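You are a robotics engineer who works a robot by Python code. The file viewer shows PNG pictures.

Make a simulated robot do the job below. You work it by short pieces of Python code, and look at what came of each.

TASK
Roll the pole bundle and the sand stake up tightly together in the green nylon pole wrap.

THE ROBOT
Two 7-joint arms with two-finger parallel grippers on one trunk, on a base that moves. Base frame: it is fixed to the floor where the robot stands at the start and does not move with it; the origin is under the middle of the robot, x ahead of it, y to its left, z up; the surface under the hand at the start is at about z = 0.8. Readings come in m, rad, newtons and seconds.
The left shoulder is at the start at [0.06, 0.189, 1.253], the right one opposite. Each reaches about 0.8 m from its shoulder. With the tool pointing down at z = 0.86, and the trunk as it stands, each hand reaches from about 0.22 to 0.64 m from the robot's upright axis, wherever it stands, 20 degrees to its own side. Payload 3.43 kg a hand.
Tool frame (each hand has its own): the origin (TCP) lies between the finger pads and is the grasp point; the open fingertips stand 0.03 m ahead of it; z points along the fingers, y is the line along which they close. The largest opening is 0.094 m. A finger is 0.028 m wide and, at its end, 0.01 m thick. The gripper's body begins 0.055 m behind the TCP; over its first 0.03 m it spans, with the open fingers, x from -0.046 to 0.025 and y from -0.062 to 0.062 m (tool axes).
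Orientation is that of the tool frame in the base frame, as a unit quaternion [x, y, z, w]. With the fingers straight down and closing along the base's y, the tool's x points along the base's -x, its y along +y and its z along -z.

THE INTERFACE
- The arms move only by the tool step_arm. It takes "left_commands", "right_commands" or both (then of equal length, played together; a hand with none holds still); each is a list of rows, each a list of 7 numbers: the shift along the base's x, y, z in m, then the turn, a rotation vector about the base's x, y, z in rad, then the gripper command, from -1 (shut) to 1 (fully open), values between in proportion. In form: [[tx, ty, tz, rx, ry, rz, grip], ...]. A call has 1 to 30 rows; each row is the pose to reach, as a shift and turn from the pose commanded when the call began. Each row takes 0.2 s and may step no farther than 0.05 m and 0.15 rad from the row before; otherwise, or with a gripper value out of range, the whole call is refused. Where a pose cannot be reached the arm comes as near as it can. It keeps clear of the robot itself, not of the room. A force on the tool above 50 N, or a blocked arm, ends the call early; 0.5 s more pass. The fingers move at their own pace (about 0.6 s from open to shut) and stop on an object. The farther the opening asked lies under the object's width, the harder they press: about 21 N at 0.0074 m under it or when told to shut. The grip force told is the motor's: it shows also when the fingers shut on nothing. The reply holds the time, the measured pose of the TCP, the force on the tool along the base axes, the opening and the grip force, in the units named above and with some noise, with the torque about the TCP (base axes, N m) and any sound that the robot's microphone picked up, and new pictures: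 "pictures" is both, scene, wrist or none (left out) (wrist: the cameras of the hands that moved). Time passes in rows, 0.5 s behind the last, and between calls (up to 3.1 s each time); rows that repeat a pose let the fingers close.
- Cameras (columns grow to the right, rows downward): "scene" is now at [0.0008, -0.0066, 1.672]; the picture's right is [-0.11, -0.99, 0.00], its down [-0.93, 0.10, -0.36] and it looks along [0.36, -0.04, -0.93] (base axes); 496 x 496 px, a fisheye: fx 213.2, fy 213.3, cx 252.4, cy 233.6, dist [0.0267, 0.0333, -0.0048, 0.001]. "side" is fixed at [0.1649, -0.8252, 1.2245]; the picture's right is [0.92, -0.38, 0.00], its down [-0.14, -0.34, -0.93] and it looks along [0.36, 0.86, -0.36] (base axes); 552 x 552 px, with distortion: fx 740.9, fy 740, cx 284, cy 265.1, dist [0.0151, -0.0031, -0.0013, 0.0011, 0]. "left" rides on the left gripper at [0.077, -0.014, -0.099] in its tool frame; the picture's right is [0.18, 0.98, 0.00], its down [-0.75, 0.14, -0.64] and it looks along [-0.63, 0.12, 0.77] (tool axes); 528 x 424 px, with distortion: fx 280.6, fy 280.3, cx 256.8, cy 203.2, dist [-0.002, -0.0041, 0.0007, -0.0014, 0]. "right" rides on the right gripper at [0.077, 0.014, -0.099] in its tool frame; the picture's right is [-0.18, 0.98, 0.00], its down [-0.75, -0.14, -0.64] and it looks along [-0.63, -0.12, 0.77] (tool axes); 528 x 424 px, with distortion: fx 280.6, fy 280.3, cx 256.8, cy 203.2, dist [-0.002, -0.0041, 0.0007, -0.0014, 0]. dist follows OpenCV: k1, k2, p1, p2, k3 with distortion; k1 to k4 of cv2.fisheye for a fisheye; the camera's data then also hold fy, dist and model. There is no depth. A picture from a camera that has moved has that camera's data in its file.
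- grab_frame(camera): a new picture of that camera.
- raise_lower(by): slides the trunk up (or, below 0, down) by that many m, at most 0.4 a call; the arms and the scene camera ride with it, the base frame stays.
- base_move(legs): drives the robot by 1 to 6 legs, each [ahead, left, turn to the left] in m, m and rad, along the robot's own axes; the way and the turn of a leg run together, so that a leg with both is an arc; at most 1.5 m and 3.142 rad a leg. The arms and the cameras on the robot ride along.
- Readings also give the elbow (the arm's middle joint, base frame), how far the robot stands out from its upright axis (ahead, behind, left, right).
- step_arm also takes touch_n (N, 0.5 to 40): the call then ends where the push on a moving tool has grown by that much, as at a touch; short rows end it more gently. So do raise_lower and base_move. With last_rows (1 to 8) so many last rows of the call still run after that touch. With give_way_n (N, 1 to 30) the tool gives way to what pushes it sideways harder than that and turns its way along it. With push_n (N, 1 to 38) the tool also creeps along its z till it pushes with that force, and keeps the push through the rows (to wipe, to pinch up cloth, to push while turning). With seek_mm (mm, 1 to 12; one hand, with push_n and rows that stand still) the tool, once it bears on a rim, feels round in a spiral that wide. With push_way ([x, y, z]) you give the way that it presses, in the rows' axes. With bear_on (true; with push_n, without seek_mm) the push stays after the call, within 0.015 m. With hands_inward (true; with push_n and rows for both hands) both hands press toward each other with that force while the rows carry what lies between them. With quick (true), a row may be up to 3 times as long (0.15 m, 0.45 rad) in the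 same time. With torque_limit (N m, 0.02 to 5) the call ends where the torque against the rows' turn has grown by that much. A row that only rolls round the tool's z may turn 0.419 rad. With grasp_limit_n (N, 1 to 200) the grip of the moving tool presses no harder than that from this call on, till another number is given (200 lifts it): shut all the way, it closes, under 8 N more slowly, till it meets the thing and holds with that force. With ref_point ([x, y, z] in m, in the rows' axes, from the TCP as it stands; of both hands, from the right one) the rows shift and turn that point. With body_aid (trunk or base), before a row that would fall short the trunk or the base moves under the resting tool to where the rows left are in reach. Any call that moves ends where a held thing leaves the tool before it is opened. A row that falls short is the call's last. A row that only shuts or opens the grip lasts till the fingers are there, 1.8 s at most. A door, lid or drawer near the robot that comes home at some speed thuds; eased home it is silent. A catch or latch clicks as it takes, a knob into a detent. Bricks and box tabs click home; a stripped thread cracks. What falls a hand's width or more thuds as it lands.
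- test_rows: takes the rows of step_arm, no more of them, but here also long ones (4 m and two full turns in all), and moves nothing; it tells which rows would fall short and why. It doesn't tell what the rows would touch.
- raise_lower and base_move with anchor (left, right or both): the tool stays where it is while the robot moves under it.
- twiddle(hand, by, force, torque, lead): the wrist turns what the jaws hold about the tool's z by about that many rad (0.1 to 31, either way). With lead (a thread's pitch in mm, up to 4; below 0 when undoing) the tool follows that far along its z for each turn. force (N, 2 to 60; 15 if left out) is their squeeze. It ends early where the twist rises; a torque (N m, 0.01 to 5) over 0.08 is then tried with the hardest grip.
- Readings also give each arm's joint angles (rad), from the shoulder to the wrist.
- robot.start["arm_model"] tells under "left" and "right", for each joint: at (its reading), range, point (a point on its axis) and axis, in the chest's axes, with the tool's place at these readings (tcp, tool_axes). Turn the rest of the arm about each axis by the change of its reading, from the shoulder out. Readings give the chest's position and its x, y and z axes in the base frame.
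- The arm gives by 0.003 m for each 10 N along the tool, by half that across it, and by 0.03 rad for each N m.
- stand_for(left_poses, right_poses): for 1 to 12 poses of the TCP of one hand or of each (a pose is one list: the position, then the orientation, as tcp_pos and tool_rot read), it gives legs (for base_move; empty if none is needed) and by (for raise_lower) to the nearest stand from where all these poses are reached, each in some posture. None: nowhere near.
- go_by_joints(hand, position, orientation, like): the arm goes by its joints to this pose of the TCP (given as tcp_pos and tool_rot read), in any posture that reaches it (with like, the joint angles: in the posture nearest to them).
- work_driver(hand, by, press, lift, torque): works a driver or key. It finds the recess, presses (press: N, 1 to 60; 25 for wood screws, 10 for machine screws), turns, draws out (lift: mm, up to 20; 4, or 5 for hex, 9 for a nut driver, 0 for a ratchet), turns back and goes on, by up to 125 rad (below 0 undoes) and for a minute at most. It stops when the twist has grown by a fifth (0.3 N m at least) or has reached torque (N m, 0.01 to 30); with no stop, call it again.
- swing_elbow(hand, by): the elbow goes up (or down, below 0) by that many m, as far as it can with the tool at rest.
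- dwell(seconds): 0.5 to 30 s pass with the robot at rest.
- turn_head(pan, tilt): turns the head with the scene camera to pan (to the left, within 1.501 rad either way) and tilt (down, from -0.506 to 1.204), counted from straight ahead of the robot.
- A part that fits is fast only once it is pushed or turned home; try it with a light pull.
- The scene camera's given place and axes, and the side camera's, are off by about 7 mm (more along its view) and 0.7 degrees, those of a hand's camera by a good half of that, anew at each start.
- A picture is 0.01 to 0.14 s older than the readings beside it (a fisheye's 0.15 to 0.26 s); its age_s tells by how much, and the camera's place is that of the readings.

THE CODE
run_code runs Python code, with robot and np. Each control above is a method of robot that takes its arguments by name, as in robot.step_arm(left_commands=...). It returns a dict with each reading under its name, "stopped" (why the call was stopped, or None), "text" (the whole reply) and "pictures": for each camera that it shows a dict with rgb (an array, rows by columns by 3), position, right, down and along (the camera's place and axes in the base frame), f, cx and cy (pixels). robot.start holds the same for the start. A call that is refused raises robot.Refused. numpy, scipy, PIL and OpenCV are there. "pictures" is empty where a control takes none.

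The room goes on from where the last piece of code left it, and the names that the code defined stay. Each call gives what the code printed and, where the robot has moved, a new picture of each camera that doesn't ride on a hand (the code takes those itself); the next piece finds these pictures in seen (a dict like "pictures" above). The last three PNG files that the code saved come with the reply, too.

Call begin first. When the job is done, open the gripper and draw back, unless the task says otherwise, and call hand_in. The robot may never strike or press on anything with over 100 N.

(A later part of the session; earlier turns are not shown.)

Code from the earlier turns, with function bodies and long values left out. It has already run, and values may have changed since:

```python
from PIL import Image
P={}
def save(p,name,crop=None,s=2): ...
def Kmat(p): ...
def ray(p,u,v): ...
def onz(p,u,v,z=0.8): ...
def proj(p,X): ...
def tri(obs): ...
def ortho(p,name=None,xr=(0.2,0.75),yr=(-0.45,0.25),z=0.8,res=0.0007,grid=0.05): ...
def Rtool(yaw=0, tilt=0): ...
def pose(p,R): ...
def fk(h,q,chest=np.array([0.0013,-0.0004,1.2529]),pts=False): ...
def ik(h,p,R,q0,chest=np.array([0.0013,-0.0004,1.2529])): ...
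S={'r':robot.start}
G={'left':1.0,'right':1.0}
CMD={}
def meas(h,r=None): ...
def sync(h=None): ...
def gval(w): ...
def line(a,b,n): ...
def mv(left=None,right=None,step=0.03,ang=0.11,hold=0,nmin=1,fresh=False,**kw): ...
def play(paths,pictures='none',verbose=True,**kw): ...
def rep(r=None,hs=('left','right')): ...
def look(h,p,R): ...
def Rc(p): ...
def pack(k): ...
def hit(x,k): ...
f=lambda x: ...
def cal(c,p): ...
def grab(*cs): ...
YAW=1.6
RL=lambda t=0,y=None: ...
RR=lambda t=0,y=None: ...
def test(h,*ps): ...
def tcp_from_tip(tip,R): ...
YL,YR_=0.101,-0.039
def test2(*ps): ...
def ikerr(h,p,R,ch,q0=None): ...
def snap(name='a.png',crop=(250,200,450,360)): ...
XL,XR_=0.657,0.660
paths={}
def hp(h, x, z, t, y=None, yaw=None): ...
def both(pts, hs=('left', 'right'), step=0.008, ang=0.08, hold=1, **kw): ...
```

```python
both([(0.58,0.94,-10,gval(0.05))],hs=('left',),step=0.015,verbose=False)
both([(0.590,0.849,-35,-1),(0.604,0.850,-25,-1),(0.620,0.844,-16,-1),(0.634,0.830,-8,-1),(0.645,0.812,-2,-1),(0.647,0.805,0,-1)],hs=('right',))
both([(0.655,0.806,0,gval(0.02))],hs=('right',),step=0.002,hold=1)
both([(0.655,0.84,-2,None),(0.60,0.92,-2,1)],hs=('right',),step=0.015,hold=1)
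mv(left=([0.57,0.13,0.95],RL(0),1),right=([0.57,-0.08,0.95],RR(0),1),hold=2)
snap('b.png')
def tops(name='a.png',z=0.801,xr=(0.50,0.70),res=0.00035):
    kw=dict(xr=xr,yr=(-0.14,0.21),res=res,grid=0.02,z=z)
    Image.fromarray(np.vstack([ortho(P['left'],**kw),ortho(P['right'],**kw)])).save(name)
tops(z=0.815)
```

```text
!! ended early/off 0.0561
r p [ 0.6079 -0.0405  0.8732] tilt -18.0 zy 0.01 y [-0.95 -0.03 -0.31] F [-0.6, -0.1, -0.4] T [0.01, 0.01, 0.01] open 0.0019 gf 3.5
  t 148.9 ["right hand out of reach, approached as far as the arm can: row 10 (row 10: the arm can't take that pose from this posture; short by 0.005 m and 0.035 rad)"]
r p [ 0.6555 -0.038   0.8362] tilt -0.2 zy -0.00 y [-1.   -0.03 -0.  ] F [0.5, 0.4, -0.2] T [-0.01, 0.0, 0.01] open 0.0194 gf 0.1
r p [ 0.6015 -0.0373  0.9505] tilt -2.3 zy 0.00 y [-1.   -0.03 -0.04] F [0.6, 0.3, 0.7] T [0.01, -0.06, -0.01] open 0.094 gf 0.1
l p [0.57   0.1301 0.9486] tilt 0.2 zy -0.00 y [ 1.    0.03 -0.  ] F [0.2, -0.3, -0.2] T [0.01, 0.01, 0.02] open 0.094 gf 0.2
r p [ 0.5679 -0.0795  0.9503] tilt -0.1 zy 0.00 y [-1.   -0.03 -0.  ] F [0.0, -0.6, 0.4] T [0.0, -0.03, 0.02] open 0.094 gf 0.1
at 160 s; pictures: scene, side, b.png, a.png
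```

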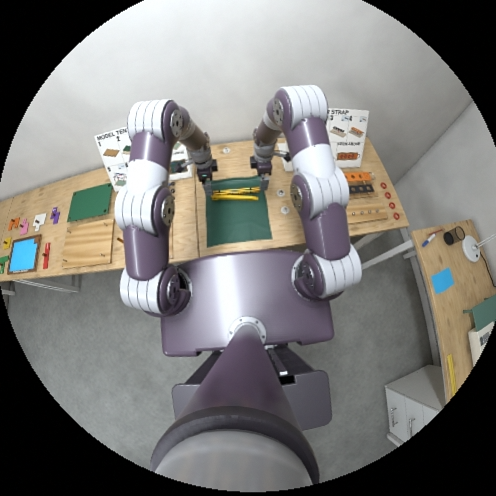

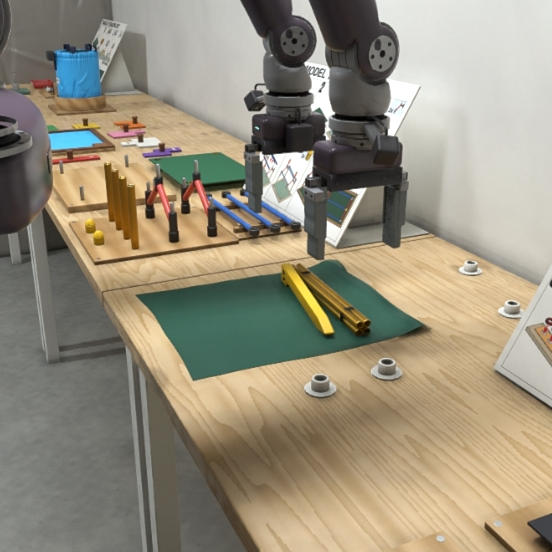

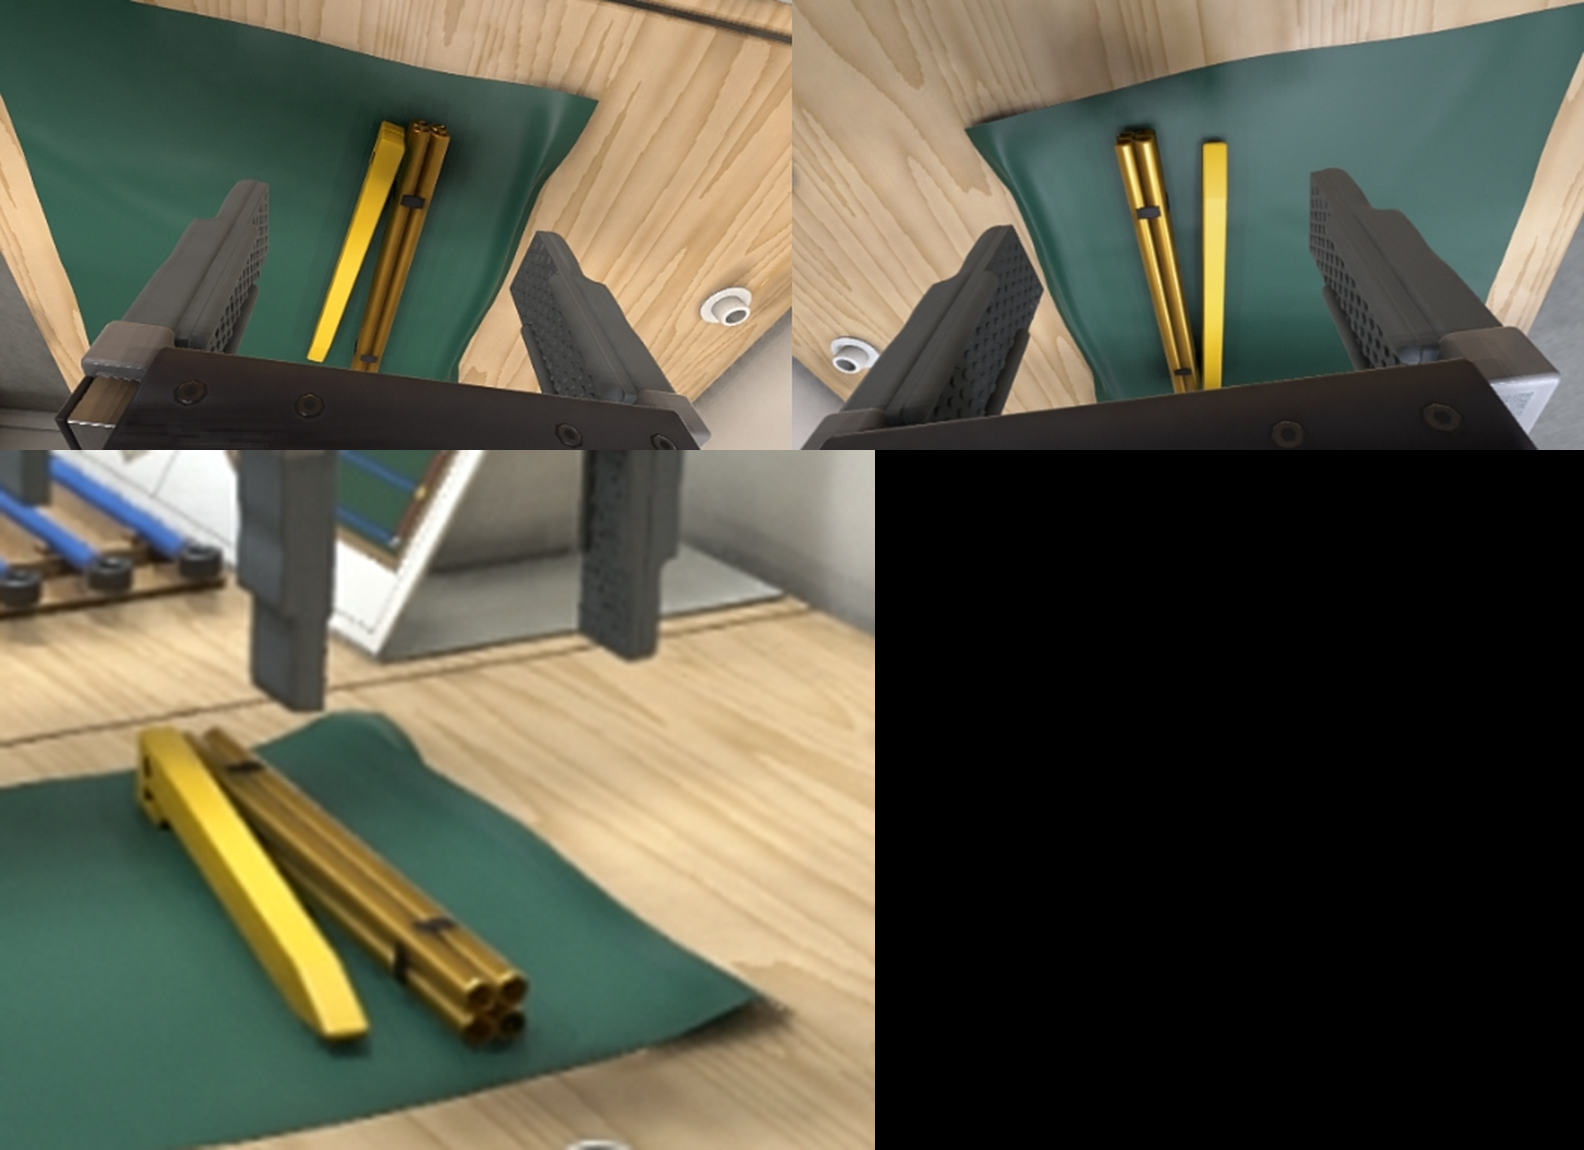

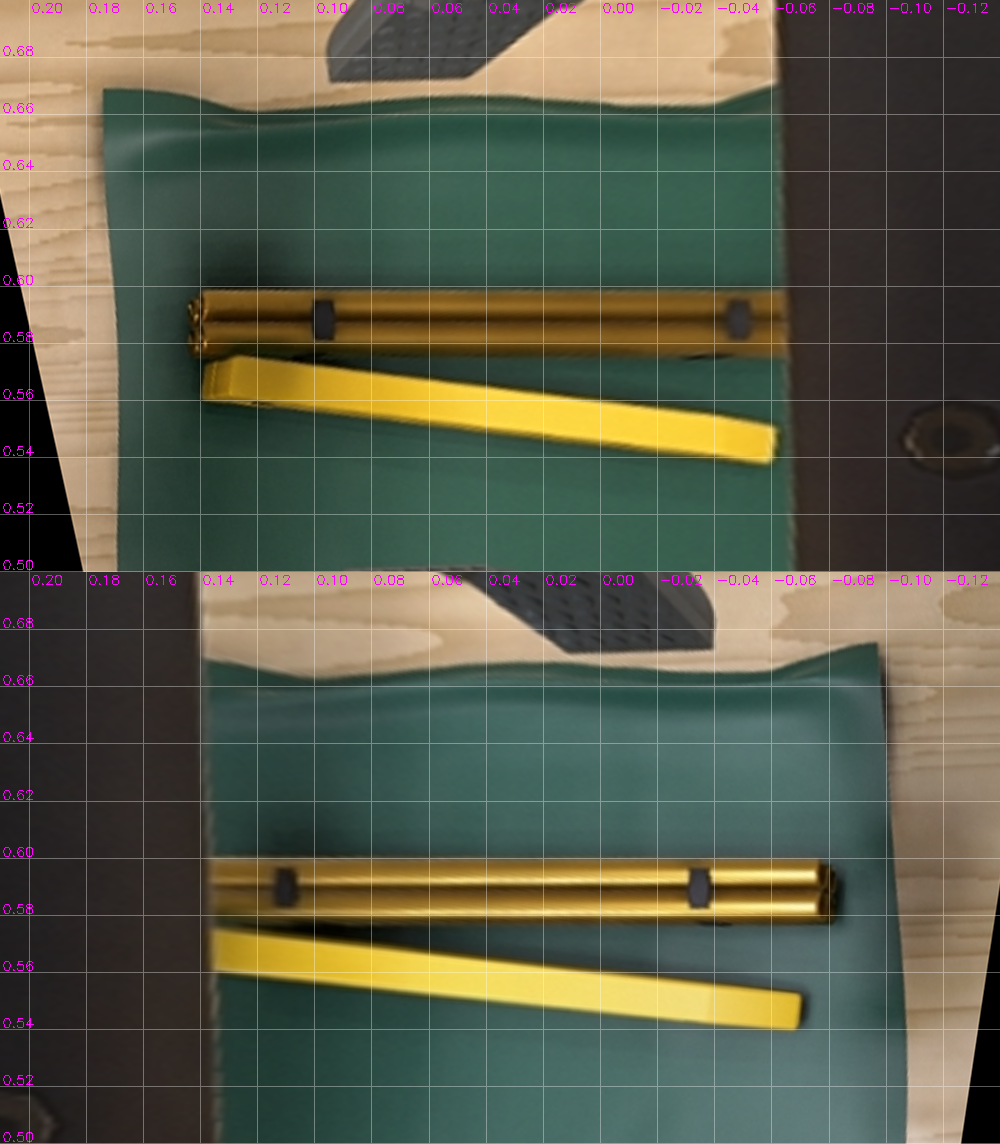

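```python
class Halt(Exception): pass
_play2=play
def play(paths,soft=False,**kw):
    r=_play2(paths,**kw)
    if not S['ok'] and not soft and not ('touch_n' in kw and r.get('stopped')): raise Halt('ended early')
    return r
ys=-0.012; xs=0.5515
print(onz(P['right'],*proj(P['right'],[0.552,ys,0.815])[0],0.819))
mv(left=([0.55,0.17,0.98],RL(0),1),verbose=False)
mv(right=([xs,ys,0.88],RR(0,-6.8),gval(0.021)),hold=1,step=0.02)
mv(right=([xs,ys,0.858],None,None),hold=2,step=0.008)
grab('right');save(P['right'],'a.png',(130,0,400,280),4)
```

```text
[ 0.552  -0.0144  0.819 ]
r p [ 0.5503 -0.01    0.8809] tilt -0.2 zy 0.00 y [-0.99  0.12 -0.  ] F [0.0, -0.6, 0.3] T [0.03, 0.0, -0.02] open 0.0206 gf 0.1
r p [ 0.5522 -0.0104  0.8587] tilt -0.2 zy 0.00 y [-0.99  0.12 -0.  ] F [0.2, -0.7, 0.5] T [-0.01, -0.02, 0.01] open 0.0206 gf 0.0
at 164 s; pictures: scene, side, a.png
```

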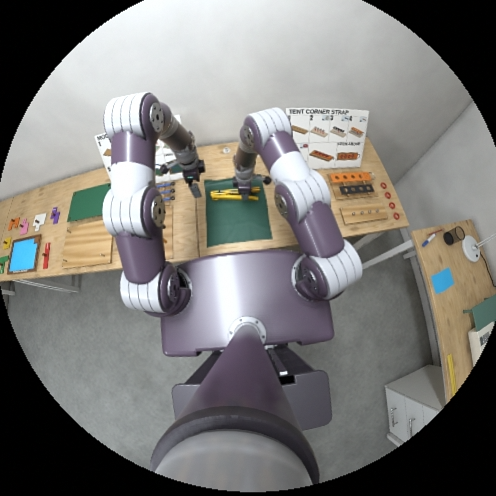

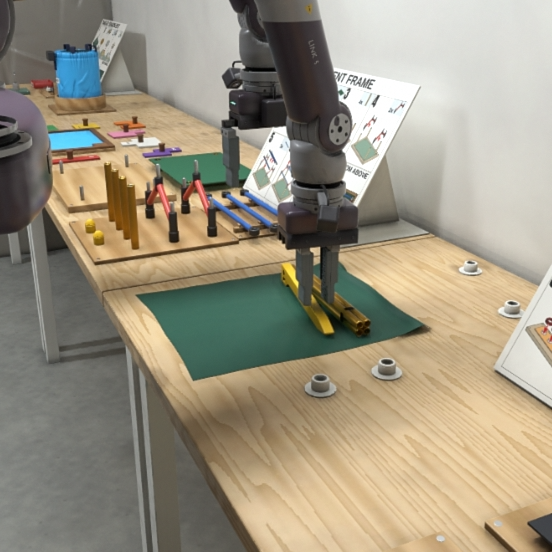

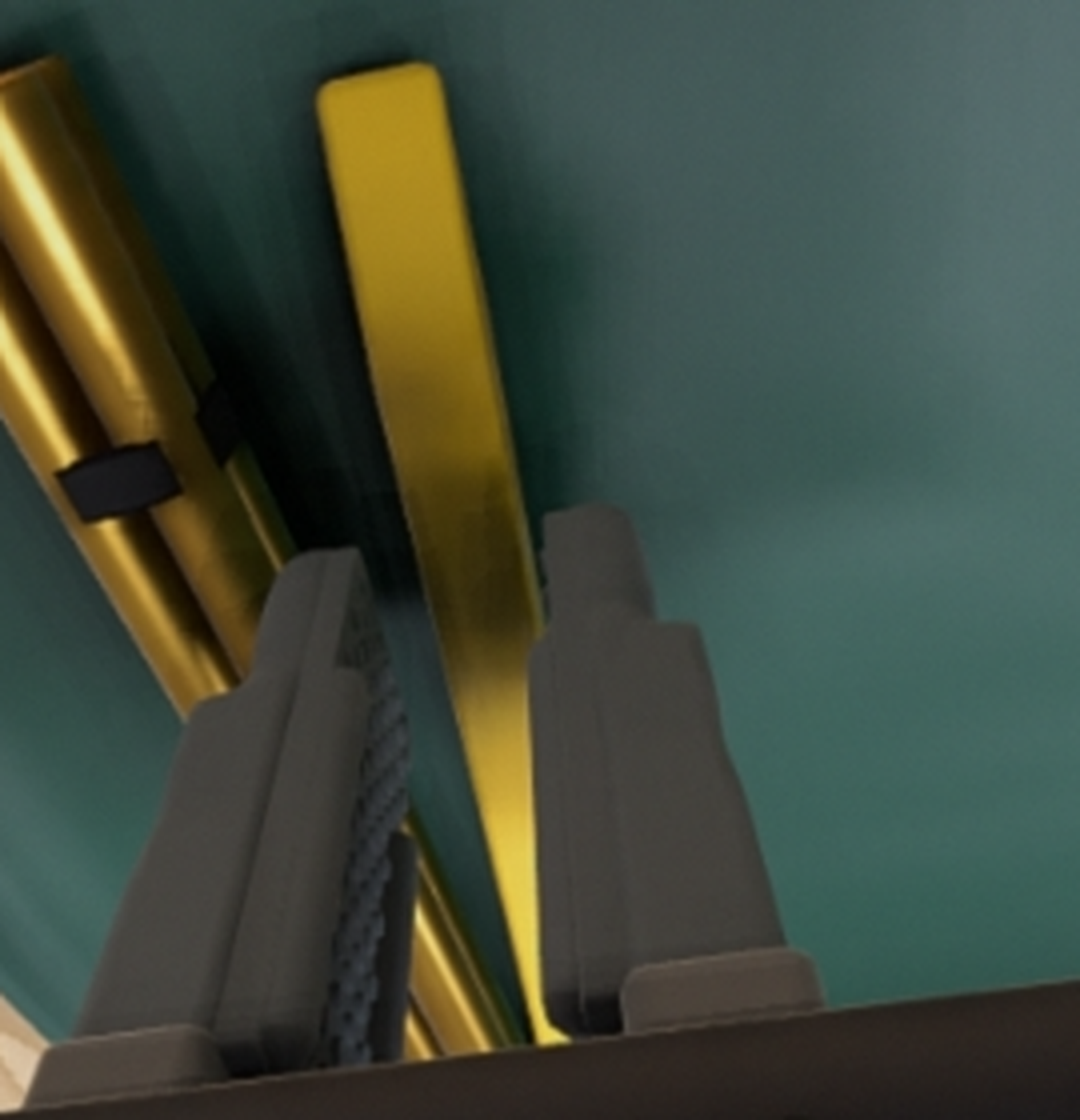

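```python
mv(right=([xs-0.0013,ys,0.8365],None,None),hold=1,step=0.004,touch_n=3)
mv(right=(None,None,-1),nmin=2,hold=3,grasp_limit_n=15)
p=CMD['right'][0]
mv(right=(p+[-0.004,0,0.03],None,None),step=0.008)
mv(right=([0.47,-0.16,0.90],RR(0,1.0),None),step=0.02)
mv(left=([0.5875,0.035,0.89],RL(0,0),gval(0.045)),hold=1,step=0.025)
mv(left=([0.5875,0.033,0.8345],None,None),step=0.01,touch_n=4)
mv(left=(None,None,-1),nmin=3,hold=3,grasp_limit_n=15)
mv(left=([0.5875,0.033,0.845],None,None),step=0.004)
mv(left=([0.5545,0.033,0.845],RL(0,1.2),None),step=0.008)
mv(left=([0.5545,0.033,0.8345],None,None),step=0.002,hold=1)
mv(left=(None,None,gval(0.045)),nmin=4,hold=1)
mv(left=([0.5545,0.033,0.90],None,None),step=0.02)
mv(left=([0.56,0.15,0.96],RL(0),1),step=0.025,hold=2)
snap('b.png');ortho(P['left'],'a.png',xr=(0.33,0.70),yr=(-0.14,0.21),res=0.0004,grid=0.02,z=0.801)
```

```text
r p [ 0.5497 -0.0105  0.8355] tilt -0.2 zy 0.00 y [-0.99  0.12 -0.  ] F [-0.2, 0.5, 0.3] T [0.0, -0.02, -0.01] open 0.0206 gf 0.1
r p [ 0.5495 -0.0107  0.8358] tilt -0.1 zy 0.00 y [-0.99  0.12 -0.  ] F [0.1, 0.5, 0.7] T [0.02, 0.02, -0.03] open 0.0132 gf 11.8
r p [ 0.5461 -0.0108  0.8681] tilt 0.1 zy 0.00 y [-0.99  0.12  0.  ] F [0.4, -0.6, -0.6] T [-0.03, 0.01, -0.01] open 0.0132 gf 12.0
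r p [ 0.4681 -0.1598  0.8994] tilt -0.1 zy 0.00 y [-1.   -0.01 -0.  ] F [1.2, -0.3, -0.1] T [-0.01, 0.01, 0.05] open 0.0132 gf 11.6
l p [0.587  0.0338 0.8892] tilt 0.1 zy -0.00 y [ 1.  0. -0.] F [-0.1, -0.8, 0.0] T [0.02, 0.01, -0.01] open 0.0449 gf 0.1
l p [0.5868 0.0336 0.8334] tilt 0.2 zy -0.00 y [ 1.  0. -0.] F [0.2, 0.8, -1.0] T [0.0, 0.02, 0.04] open 0.0449 gf 0.0
l p [0.5865 0.0334 0.8335] tilt -0.1 zy -0.00 y [1. 0. 0.] F [0.8, -0.7, 0.3] T [-0.02, 0.0, 0.0] open 0.0232 gf 13.4
l p [0.5877 0.0317 0.843 ] tilt -0.1 zy -0.00 y [1. 0. 0.] F [-0.1, -0.4, 0.0] T [-0.01, -0.02, -0.03] open 0.0232 gf 12.5
l p [0.5537 0.0326 0.8432] tilt -0.1 zy 0.00 y [1.   0.02 0.  ] F [0.6, -0.2, -0.2] T [0.01, -0.02, 0.03] open 0.0232 gf 12.5
l p [0.5539 0.0327 0.8322] tilt -0.2 zy 0.00 y [1.   0.02 0.  ] F [-0.3, 0.4, -0.9] T [0.0, 0.01, 0.0] open 0.0232 gf 12.1
l p [0.5536 0.0325 0.8324] tilt 0.0 zy 0.00 y [1.   0.02 0.  ] F [-0.3, 0.2, 0.5] T [0.05, 0.0, 0.02] open 0.0454 gf 0.1
l p [0.5536 0.0328 0.8966] tilt 0.0 zy 0.00 y [1.   0.02 0.  ] F [0.0, 0.1, -0.2] T [0.02, -0.03, -0.05] open 0.0454 gf 0.1
l p [0.5598 0.1498 0.9576] tilt 0.0 zy 0.00 y [1.   0.02 0.  ] F [-0.1, 0.4, 0.0] T [0.02, 0.01, 0.02] open 0.0938 gf 0.0
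at 186 s; pictures: scene, side, b.png, a.png
```

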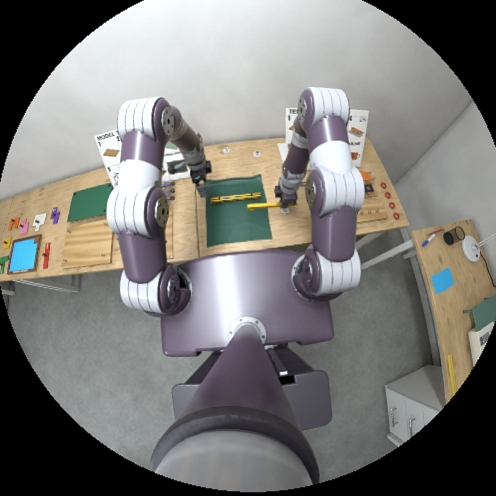

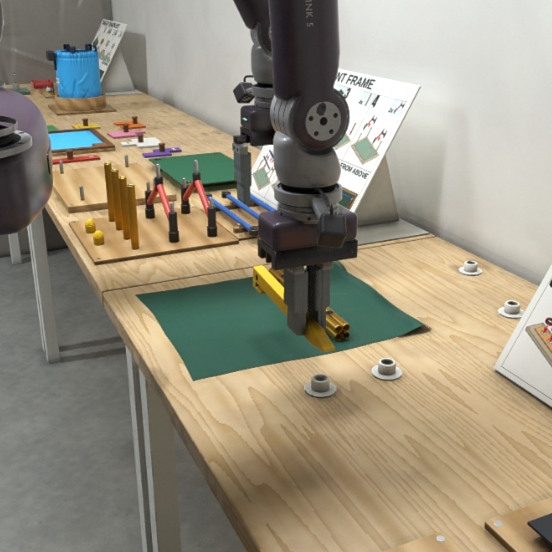

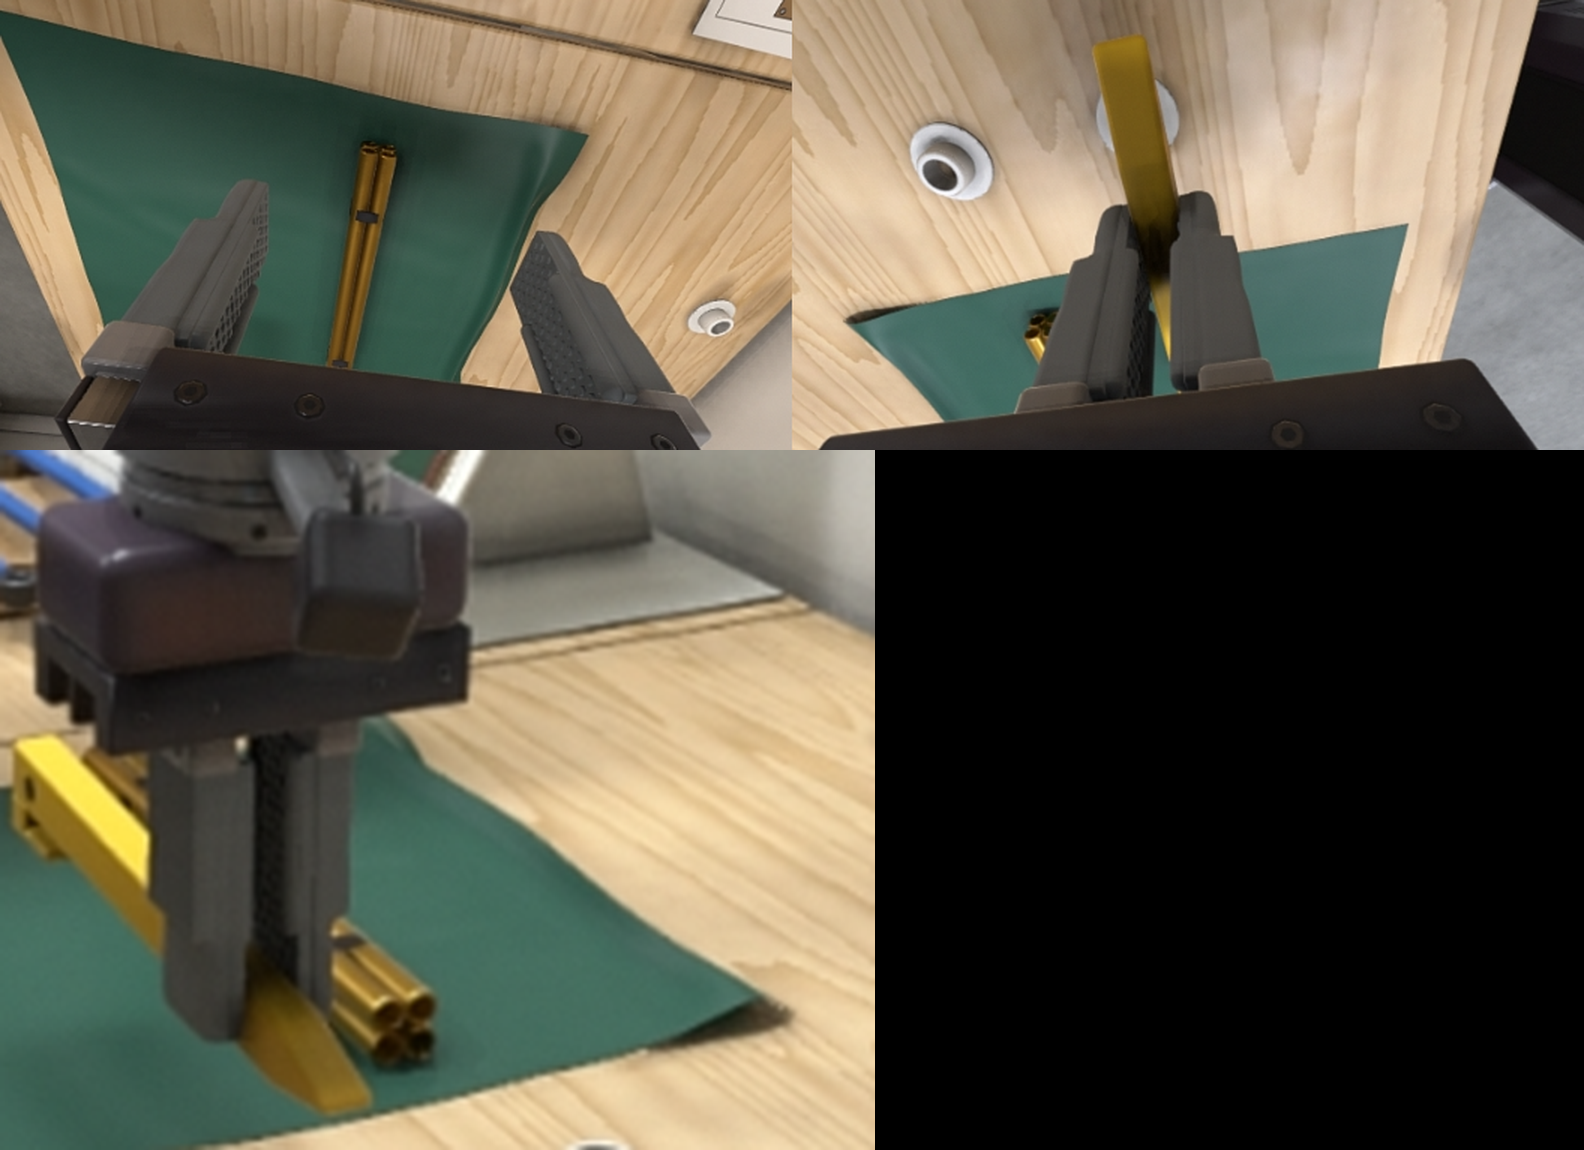

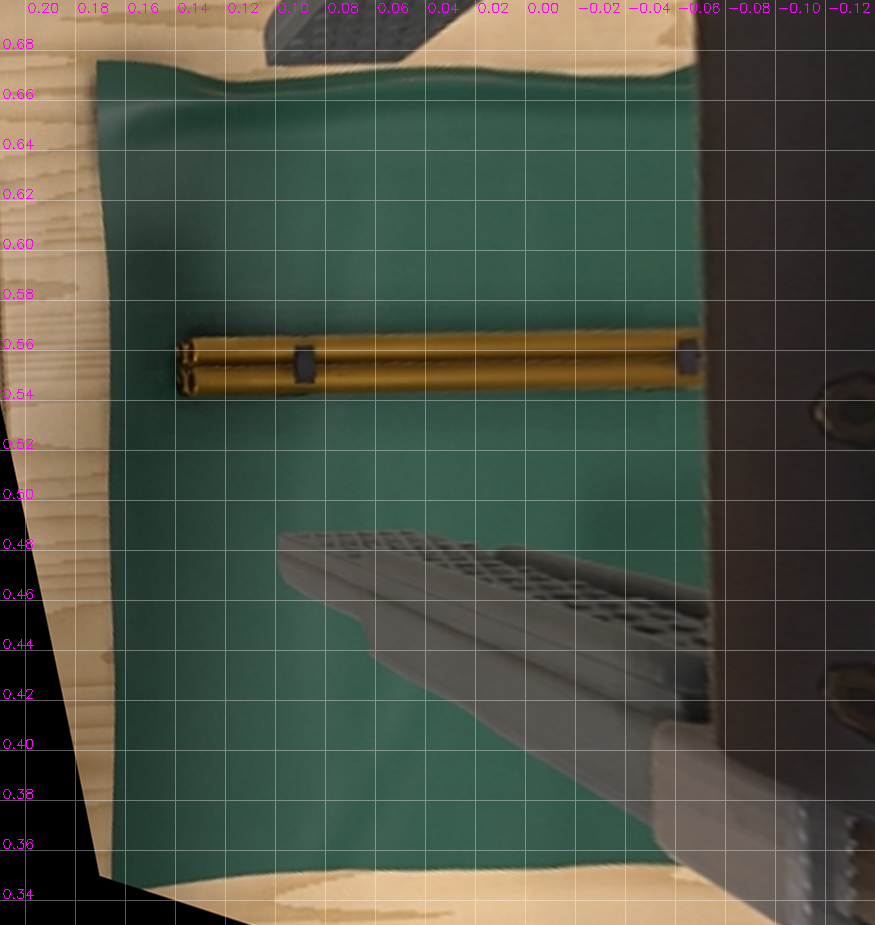

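```python
mv(left=([0.55,0.19,1.0],RL(0),1),verbose=False)
mv(right=([0.589,-0.012,0.88],RR(0,1.2),None),step=0.02,hold=1)
mv(right=([0.589,-0.012,0.843],None,None),step=0.008,hold=1)
mv(right=([0.589,-0.012,0.8345],None,None),step=0.0015,touch_n=2)
mv(right=(None,None,gval(0.019)),nmin=1,hold=3)
mv(right=(CMD['right'][0]+[0,0,0.04],None,None),step=0.008)
mv(right=([0.569,0.033,0.885],None,gval(0.072)),step=0.015,hold=2)
grab('right','side');save(P['right'],'a.png');save(P['side'],'b.png',(250,210,430,370),5)
```

```text
r p [ 0.5876 -0.0104  0.8803] tilt -0.1 zy 0.00 y [-1.   -0.01 -0.  ] F [0.3, -0.7, -0.8] T [-0.02, -0.01, -0.04] open 0.0132 gf 12.1
r p [ 0.5884 -0.0111  0.8432] tilt -0.1 zy 0.00 y [-1.   -0.01 -0.  ] F [0.0, -1.4, -0.8] T [0.0, 0.03, 0.06] open 0.0132 gf 11.8
!! ended early/off 0.0024
r p [ 0.5878 -0.0108  0.8362] tilt -0.1 zy 0.00 y [-1.   -0.01 -0.  ] F [-0.3, 0.3, 0.4] T [-0.03, -0.01, 0.04] open 0.0132 gf 12.3
  t 192.7 ["stopped in row 6 (right hand): the force on the tool changed by as much as was asked; the commanded pose now lies on the row's line, as far along as the tool got"]
r p [ 0.5878 -0.0103  0.8362] tilt 0.1 zy 0.00 y [-1.   -0.01  0.  ] F [0.1, 0.0, 0.6] T [0.03, 0.02, 0.02] open 0.0194 gf 0.2
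r p [ 0.588  -0.0104  0.8756] tilt -0.1 zy 0.00 y [-1.   -0.01 -0.  ] F [0.1, 0.9, 0.1] T [0.02, 0.02, 0.02] open 0.0194 gf 0.0
r p [0.5692 0.0347 0.8849] tilt -0.0 zy -0.00 y [-1.   -0.02  0.  ] F [-0.9, 0.2, 0.2] T [-0.01, -0.02, -0.01] open 0.0719 gf 0.1
at 197 s; pictures: scene, side, a.png, b.png
```

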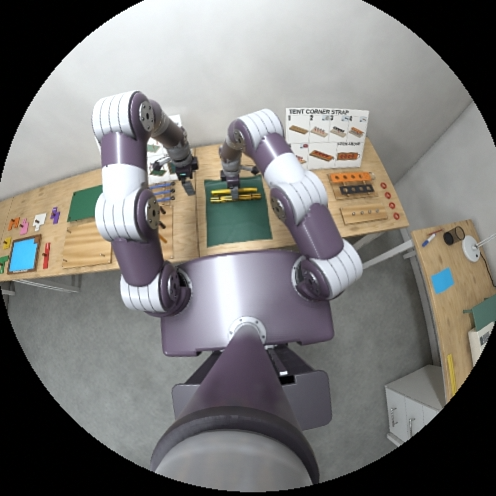

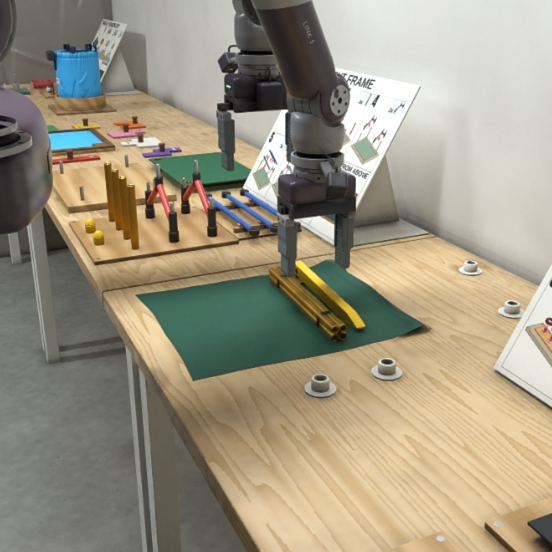

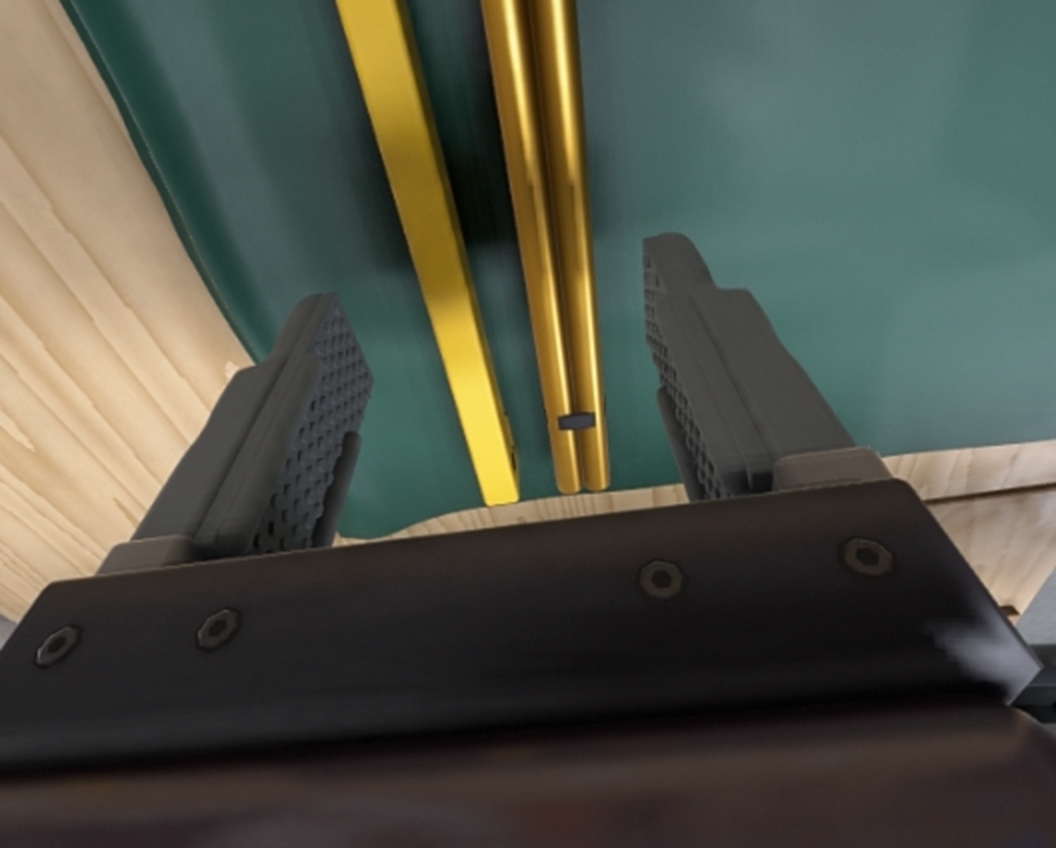

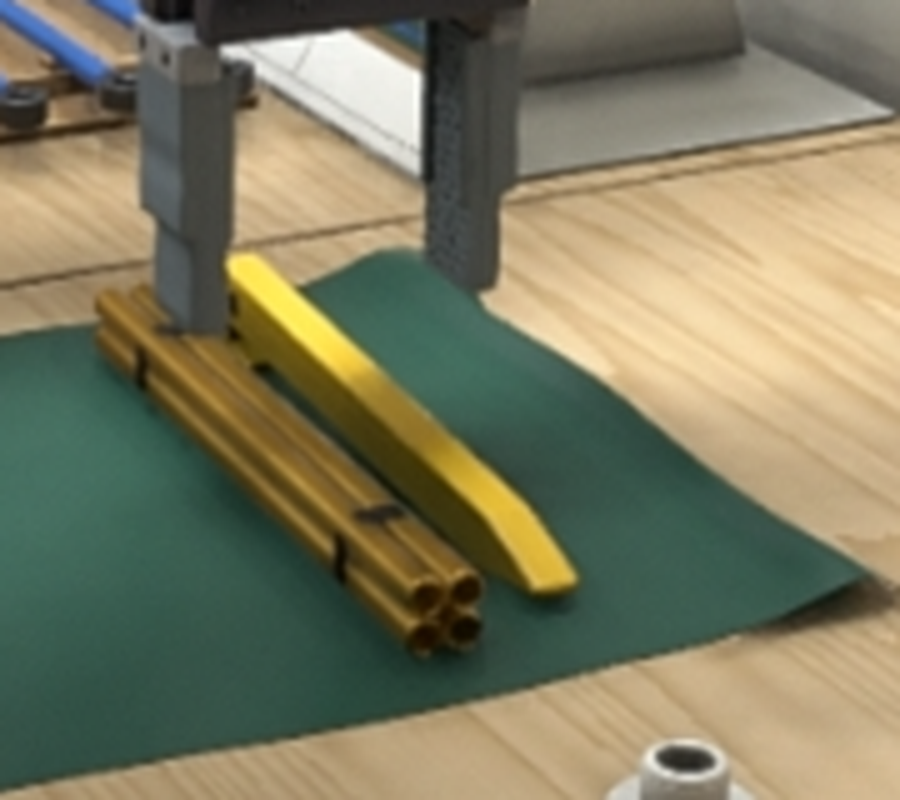

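```python
YAW=1.2
mv(right=([0.569,0.04,0.8345],RR(0),None),step=0.008,touch_n=3)
R=CMD['right'][1]
L=[([0.569,0.04,0.8345],R,gval(w)) for w in(0.066,0.060,0.055)]
for k in range(1,7): L.append(([0.569-0.007*min(k/5,1),0.04,0.8345],R,gval(0.055-0.0035*k)))
L+=[([0.562,0.04,0.8345],R,-1)]*4
play({'right':L},grasp_limit_n=10)
grab('right');save(P['right'],'b.png')
mv(right=(None,None,gval(0.055)),nmin=3,hold=1)
mv(right=([0.562,0.04,0.89],None,None),step=0.012)
mv(left=([0.62,0.13,0.93],RL(0),1),right=([0.62,-0.07,0.93],RR(0),1),hold=2)
snap('c.png');tops(z=0.805,xr=(0.52,0.70))
```

```text
r p [0.5695 0.0402 0.8335] tilt 0.2 zy -0.00 y [-1.   -0.03  0.  ] F [0.1, -0.1, -0.3] T [0.0, 0.02, 0.01] open 0.0719 gf 0.0
r p [0.5613 0.0377 0.8349] tilt 0.1 zy -0.00 y [-1.   -0.03  0.  ] F [0.0, 0.4, -0.7] T [-0.01, -0.01, 0.0] open 0.037 gf 10.3
r p [0.5614 0.0381 0.835 ] tilt 0.3 zy -0.00 y [-1.   -0.03  0.01] F [0.0, 0.5, 0.2] T [-0.03, 0.03, -0.02] open 0.0555 gf 0.1
r p [0.5615 0.0392 0.8903] tilt 0.2 zy -0.00 y [-1.   -0.03  0.  ] F [0.3, -0.4, 0.4] T [-0.01, -0.07, 0.01] open 0.0555 gf 0.0
l p [0.6185 0.1283 0.928 ] tilt -0.2 zy 0.00 y [1.   0.02 0.  ] F [-1.4, 0.0, 0.6] T [0.0, 0.01, -0.04] open 0.0938 gf 0.1
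r p [ 0.6202 -0.0701  0.9298] tilt 0.2 zy 0.00 y [-1.   -0.03  0.  ] F [-0.2, 0.4, -0.3] T [0.02, -0.02, -0.01] open 0.0938 gf 0.2
at 220 s; pictures: scene, side, b.png, c.png, a.png
```

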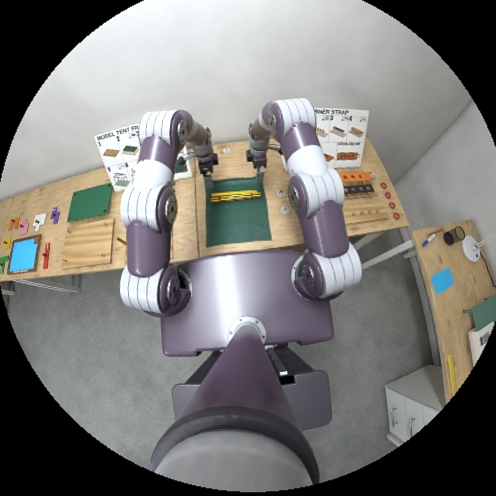

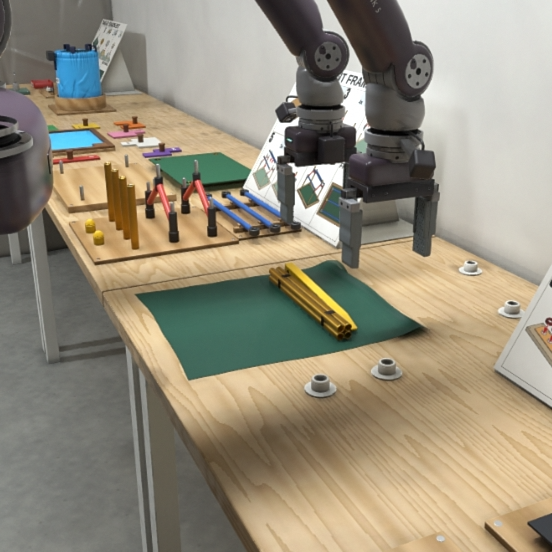

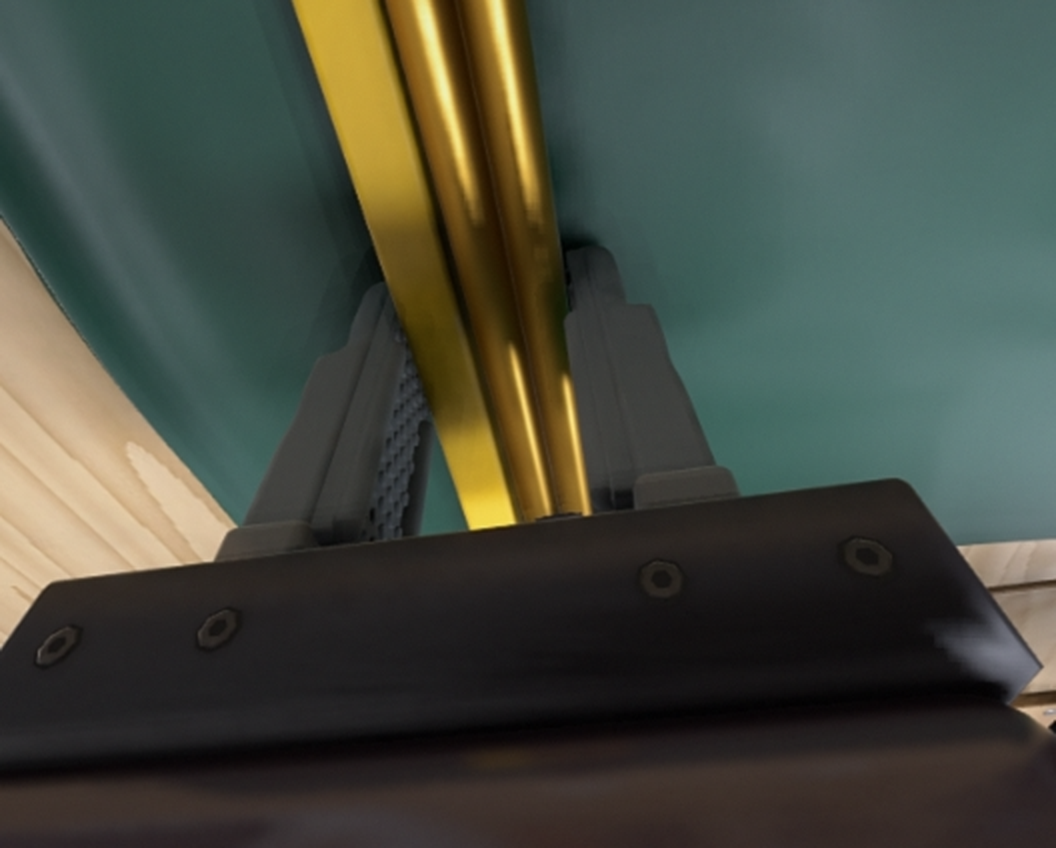

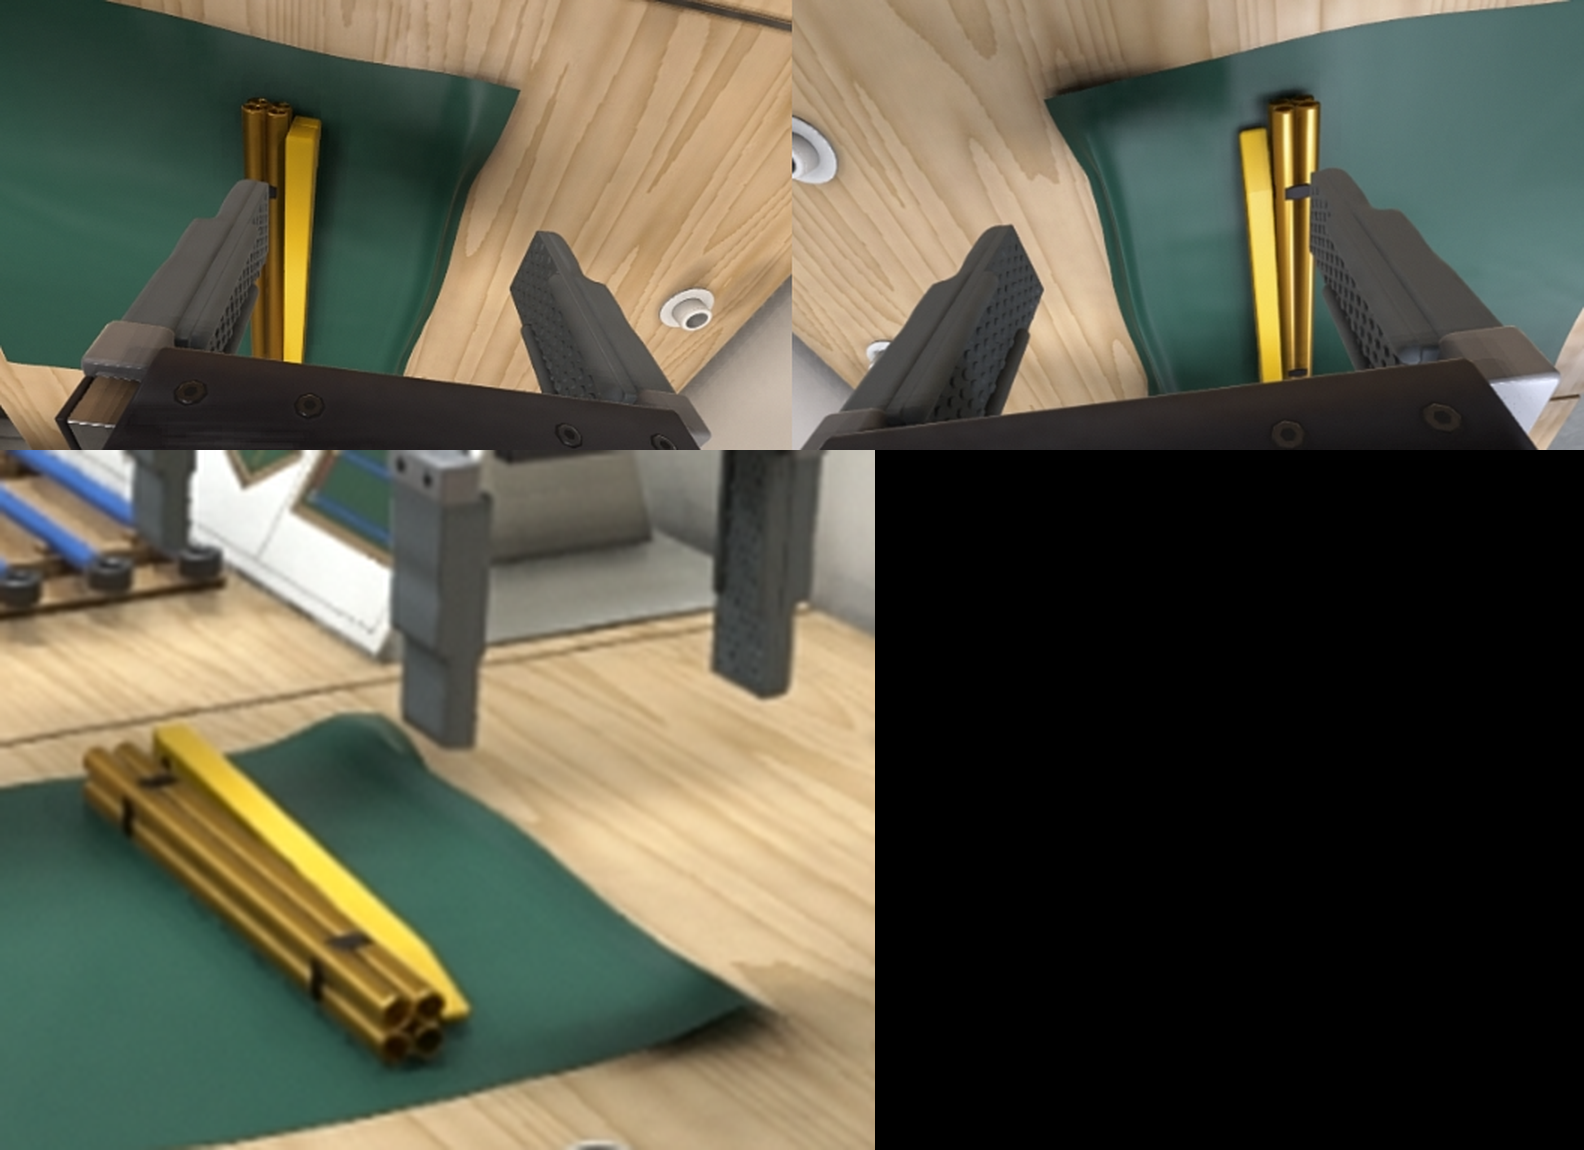

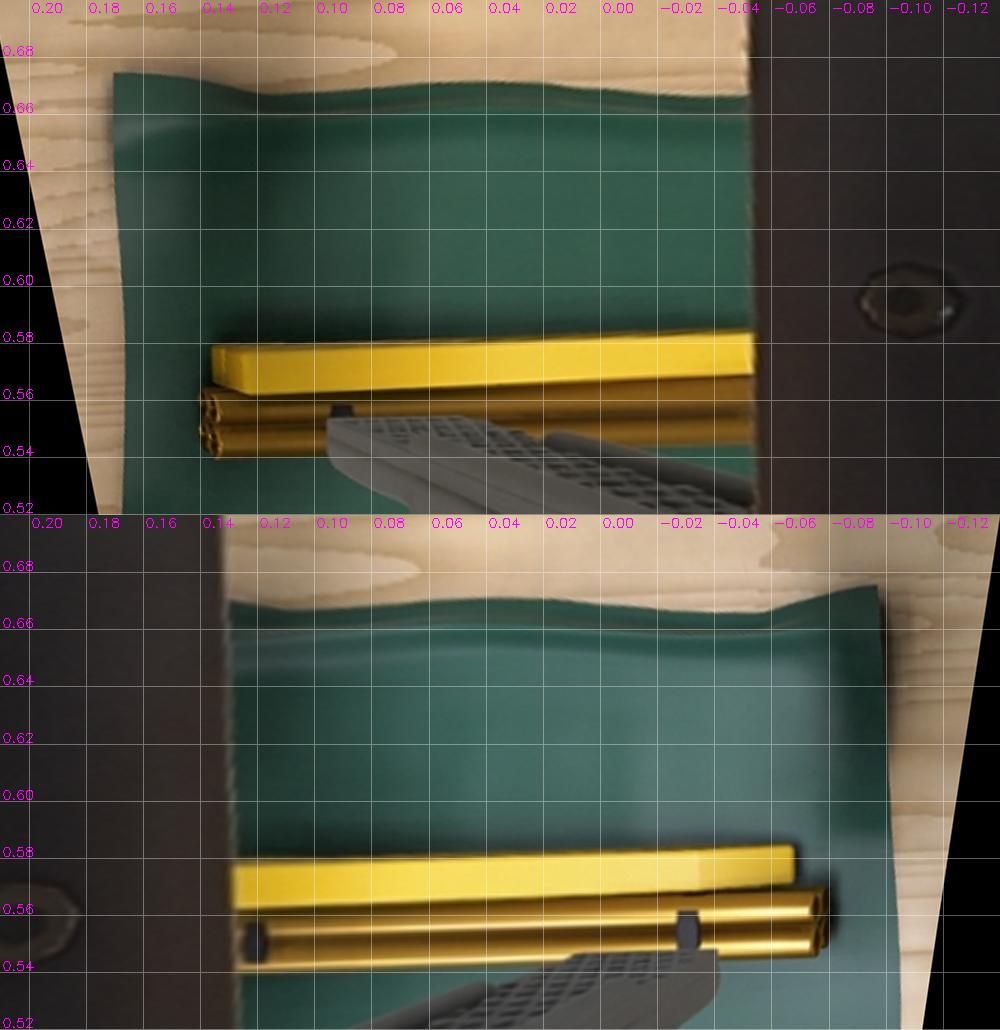

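```python
YAW=1.6
YL,YR_=0.108,-0.046
both([(0.652,0.85,0,gval(0.028))],step=0.015,hold=1)
both([(0.652,0.815,0,None)],step=0.008,hold=1)
both([(0.652,0.803,0,None)],step=0.004,hold=1)
snap('b.png')
r=mv(left=(None,None,None),right=(None,None,None),nmin=6,push_n=2.5)
paths={}
for h in('left','right'):
    p0,R0=CMD[h]; L=[]
    for k in range(1,11):
        L.append((p0+[-0.005*min(k/6,1),0,0],R0,gval(0.028*max(0,1-max(k-1,0)/6))))
    paths[h]=L
r=play(paths,push_n=2.5,grasp_limit_n=20)
both([(0.640,0.822,-6,-1)],step=0.005)
snap()
```

```text
l p [0.6502 0.1065 0.8782] tilt -0.3 zy 0.01 y [1.   0.02 0.01] F [0.0, 0.2, 0.0] T [0.0, -0.03, -0.02] open 0.0282 gf 0.0
r p [ 0.654  -0.0453  0.8791] tilt 0.2 zy 0.00 y [-1.   -0.03  0.  ] F [0.4, 0.1, -0.3] T [0.0, 0.05, 0.0] open 0.0538 gf 0.0
l p [0.6491 0.1082 0.8437] tilt -0.5 zy 0.00 y [1.   0.02 0.01] F [0.2, -1.4, 0.3] T [0.03, 0.01, 0.03] open 0.0282 gf 0.1
r p [ 0.6534 -0.0443  0.8446] tilt 0.2 zy -0.00 y [-1.   -0.03  0.  ] F [-0.6, 0.5, 0.1] T [0.0, 0.01, -0.02] open 0.0281 gf 0.0
l p [0.65   0.1079 0.8308] tilt -0.2 zy 0.00 y [1.   0.02 0.  ] F [-0.3, 0.0, 0.2] T [0.01, -0.01, -0.02] open 0.0282 gf 0.1
r p [ 0.6536 -0.0452  0.8326] tilt 0.2 zy -0.00 y [-1.   -0.03  0.  ] F [0.5, 0.1, -0.5] T [-0.02, 0.03, -0.01] open 0.0281 gf 0.1
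l p [0.65   0.108  0.8306] tilt -0.2 zy 0.00 y [1.   0.02 0.  ] F [-0.4, 0.4, 2.7] T [-0.01, 0.01, 0.0] open 0.0283 gf 0.0
r p [ 0.6549 -0.0468  0.8306] tilt 0.2 zy 0.00 y [-1.   -0.03  0.  ] F [-0.6, 0.4, 3.1] T [0.0, 0.07, 0.01] open 0.0282 gf 0.4
l p [0.6448 0.1079 0.8311] tilt -0.2 zy 0.00 y [1.   0.02 0.  ] F [0.5, 0.3, 0.8] T [-0.03, -0.03, 0.04] open 0.0018 gf 20.2
r p [ 0.6502 -0.0458  0.8311] tilt 0.2 zy -0.00 y [-1.   -0.03  0.  ] F [-0.3, 0.7, 2.9] T [-0.03, 0.0, -0.02] open 0.0018 gf 21.1
l p [0.6357 0.1076 0.8522] tilt -5.9 zy 0.01 y [0.99 0.03 0.1 ] F [-0.2, -0.5, 0.4] T [0.02, 0.0, -0.01] open 0.0018 gf 21.0
r p [ 0.6374 -0.0466  0.8513] tilt -6.2 zy 0.00 y [-0.99 -0.03 -0.11] F [0.1, 0.3, 0.3] T [0.01, 0.06, 0.01] open 0.0018 gf 21.1
at 232 s; pictures: scene, side, b.png, a.png
```

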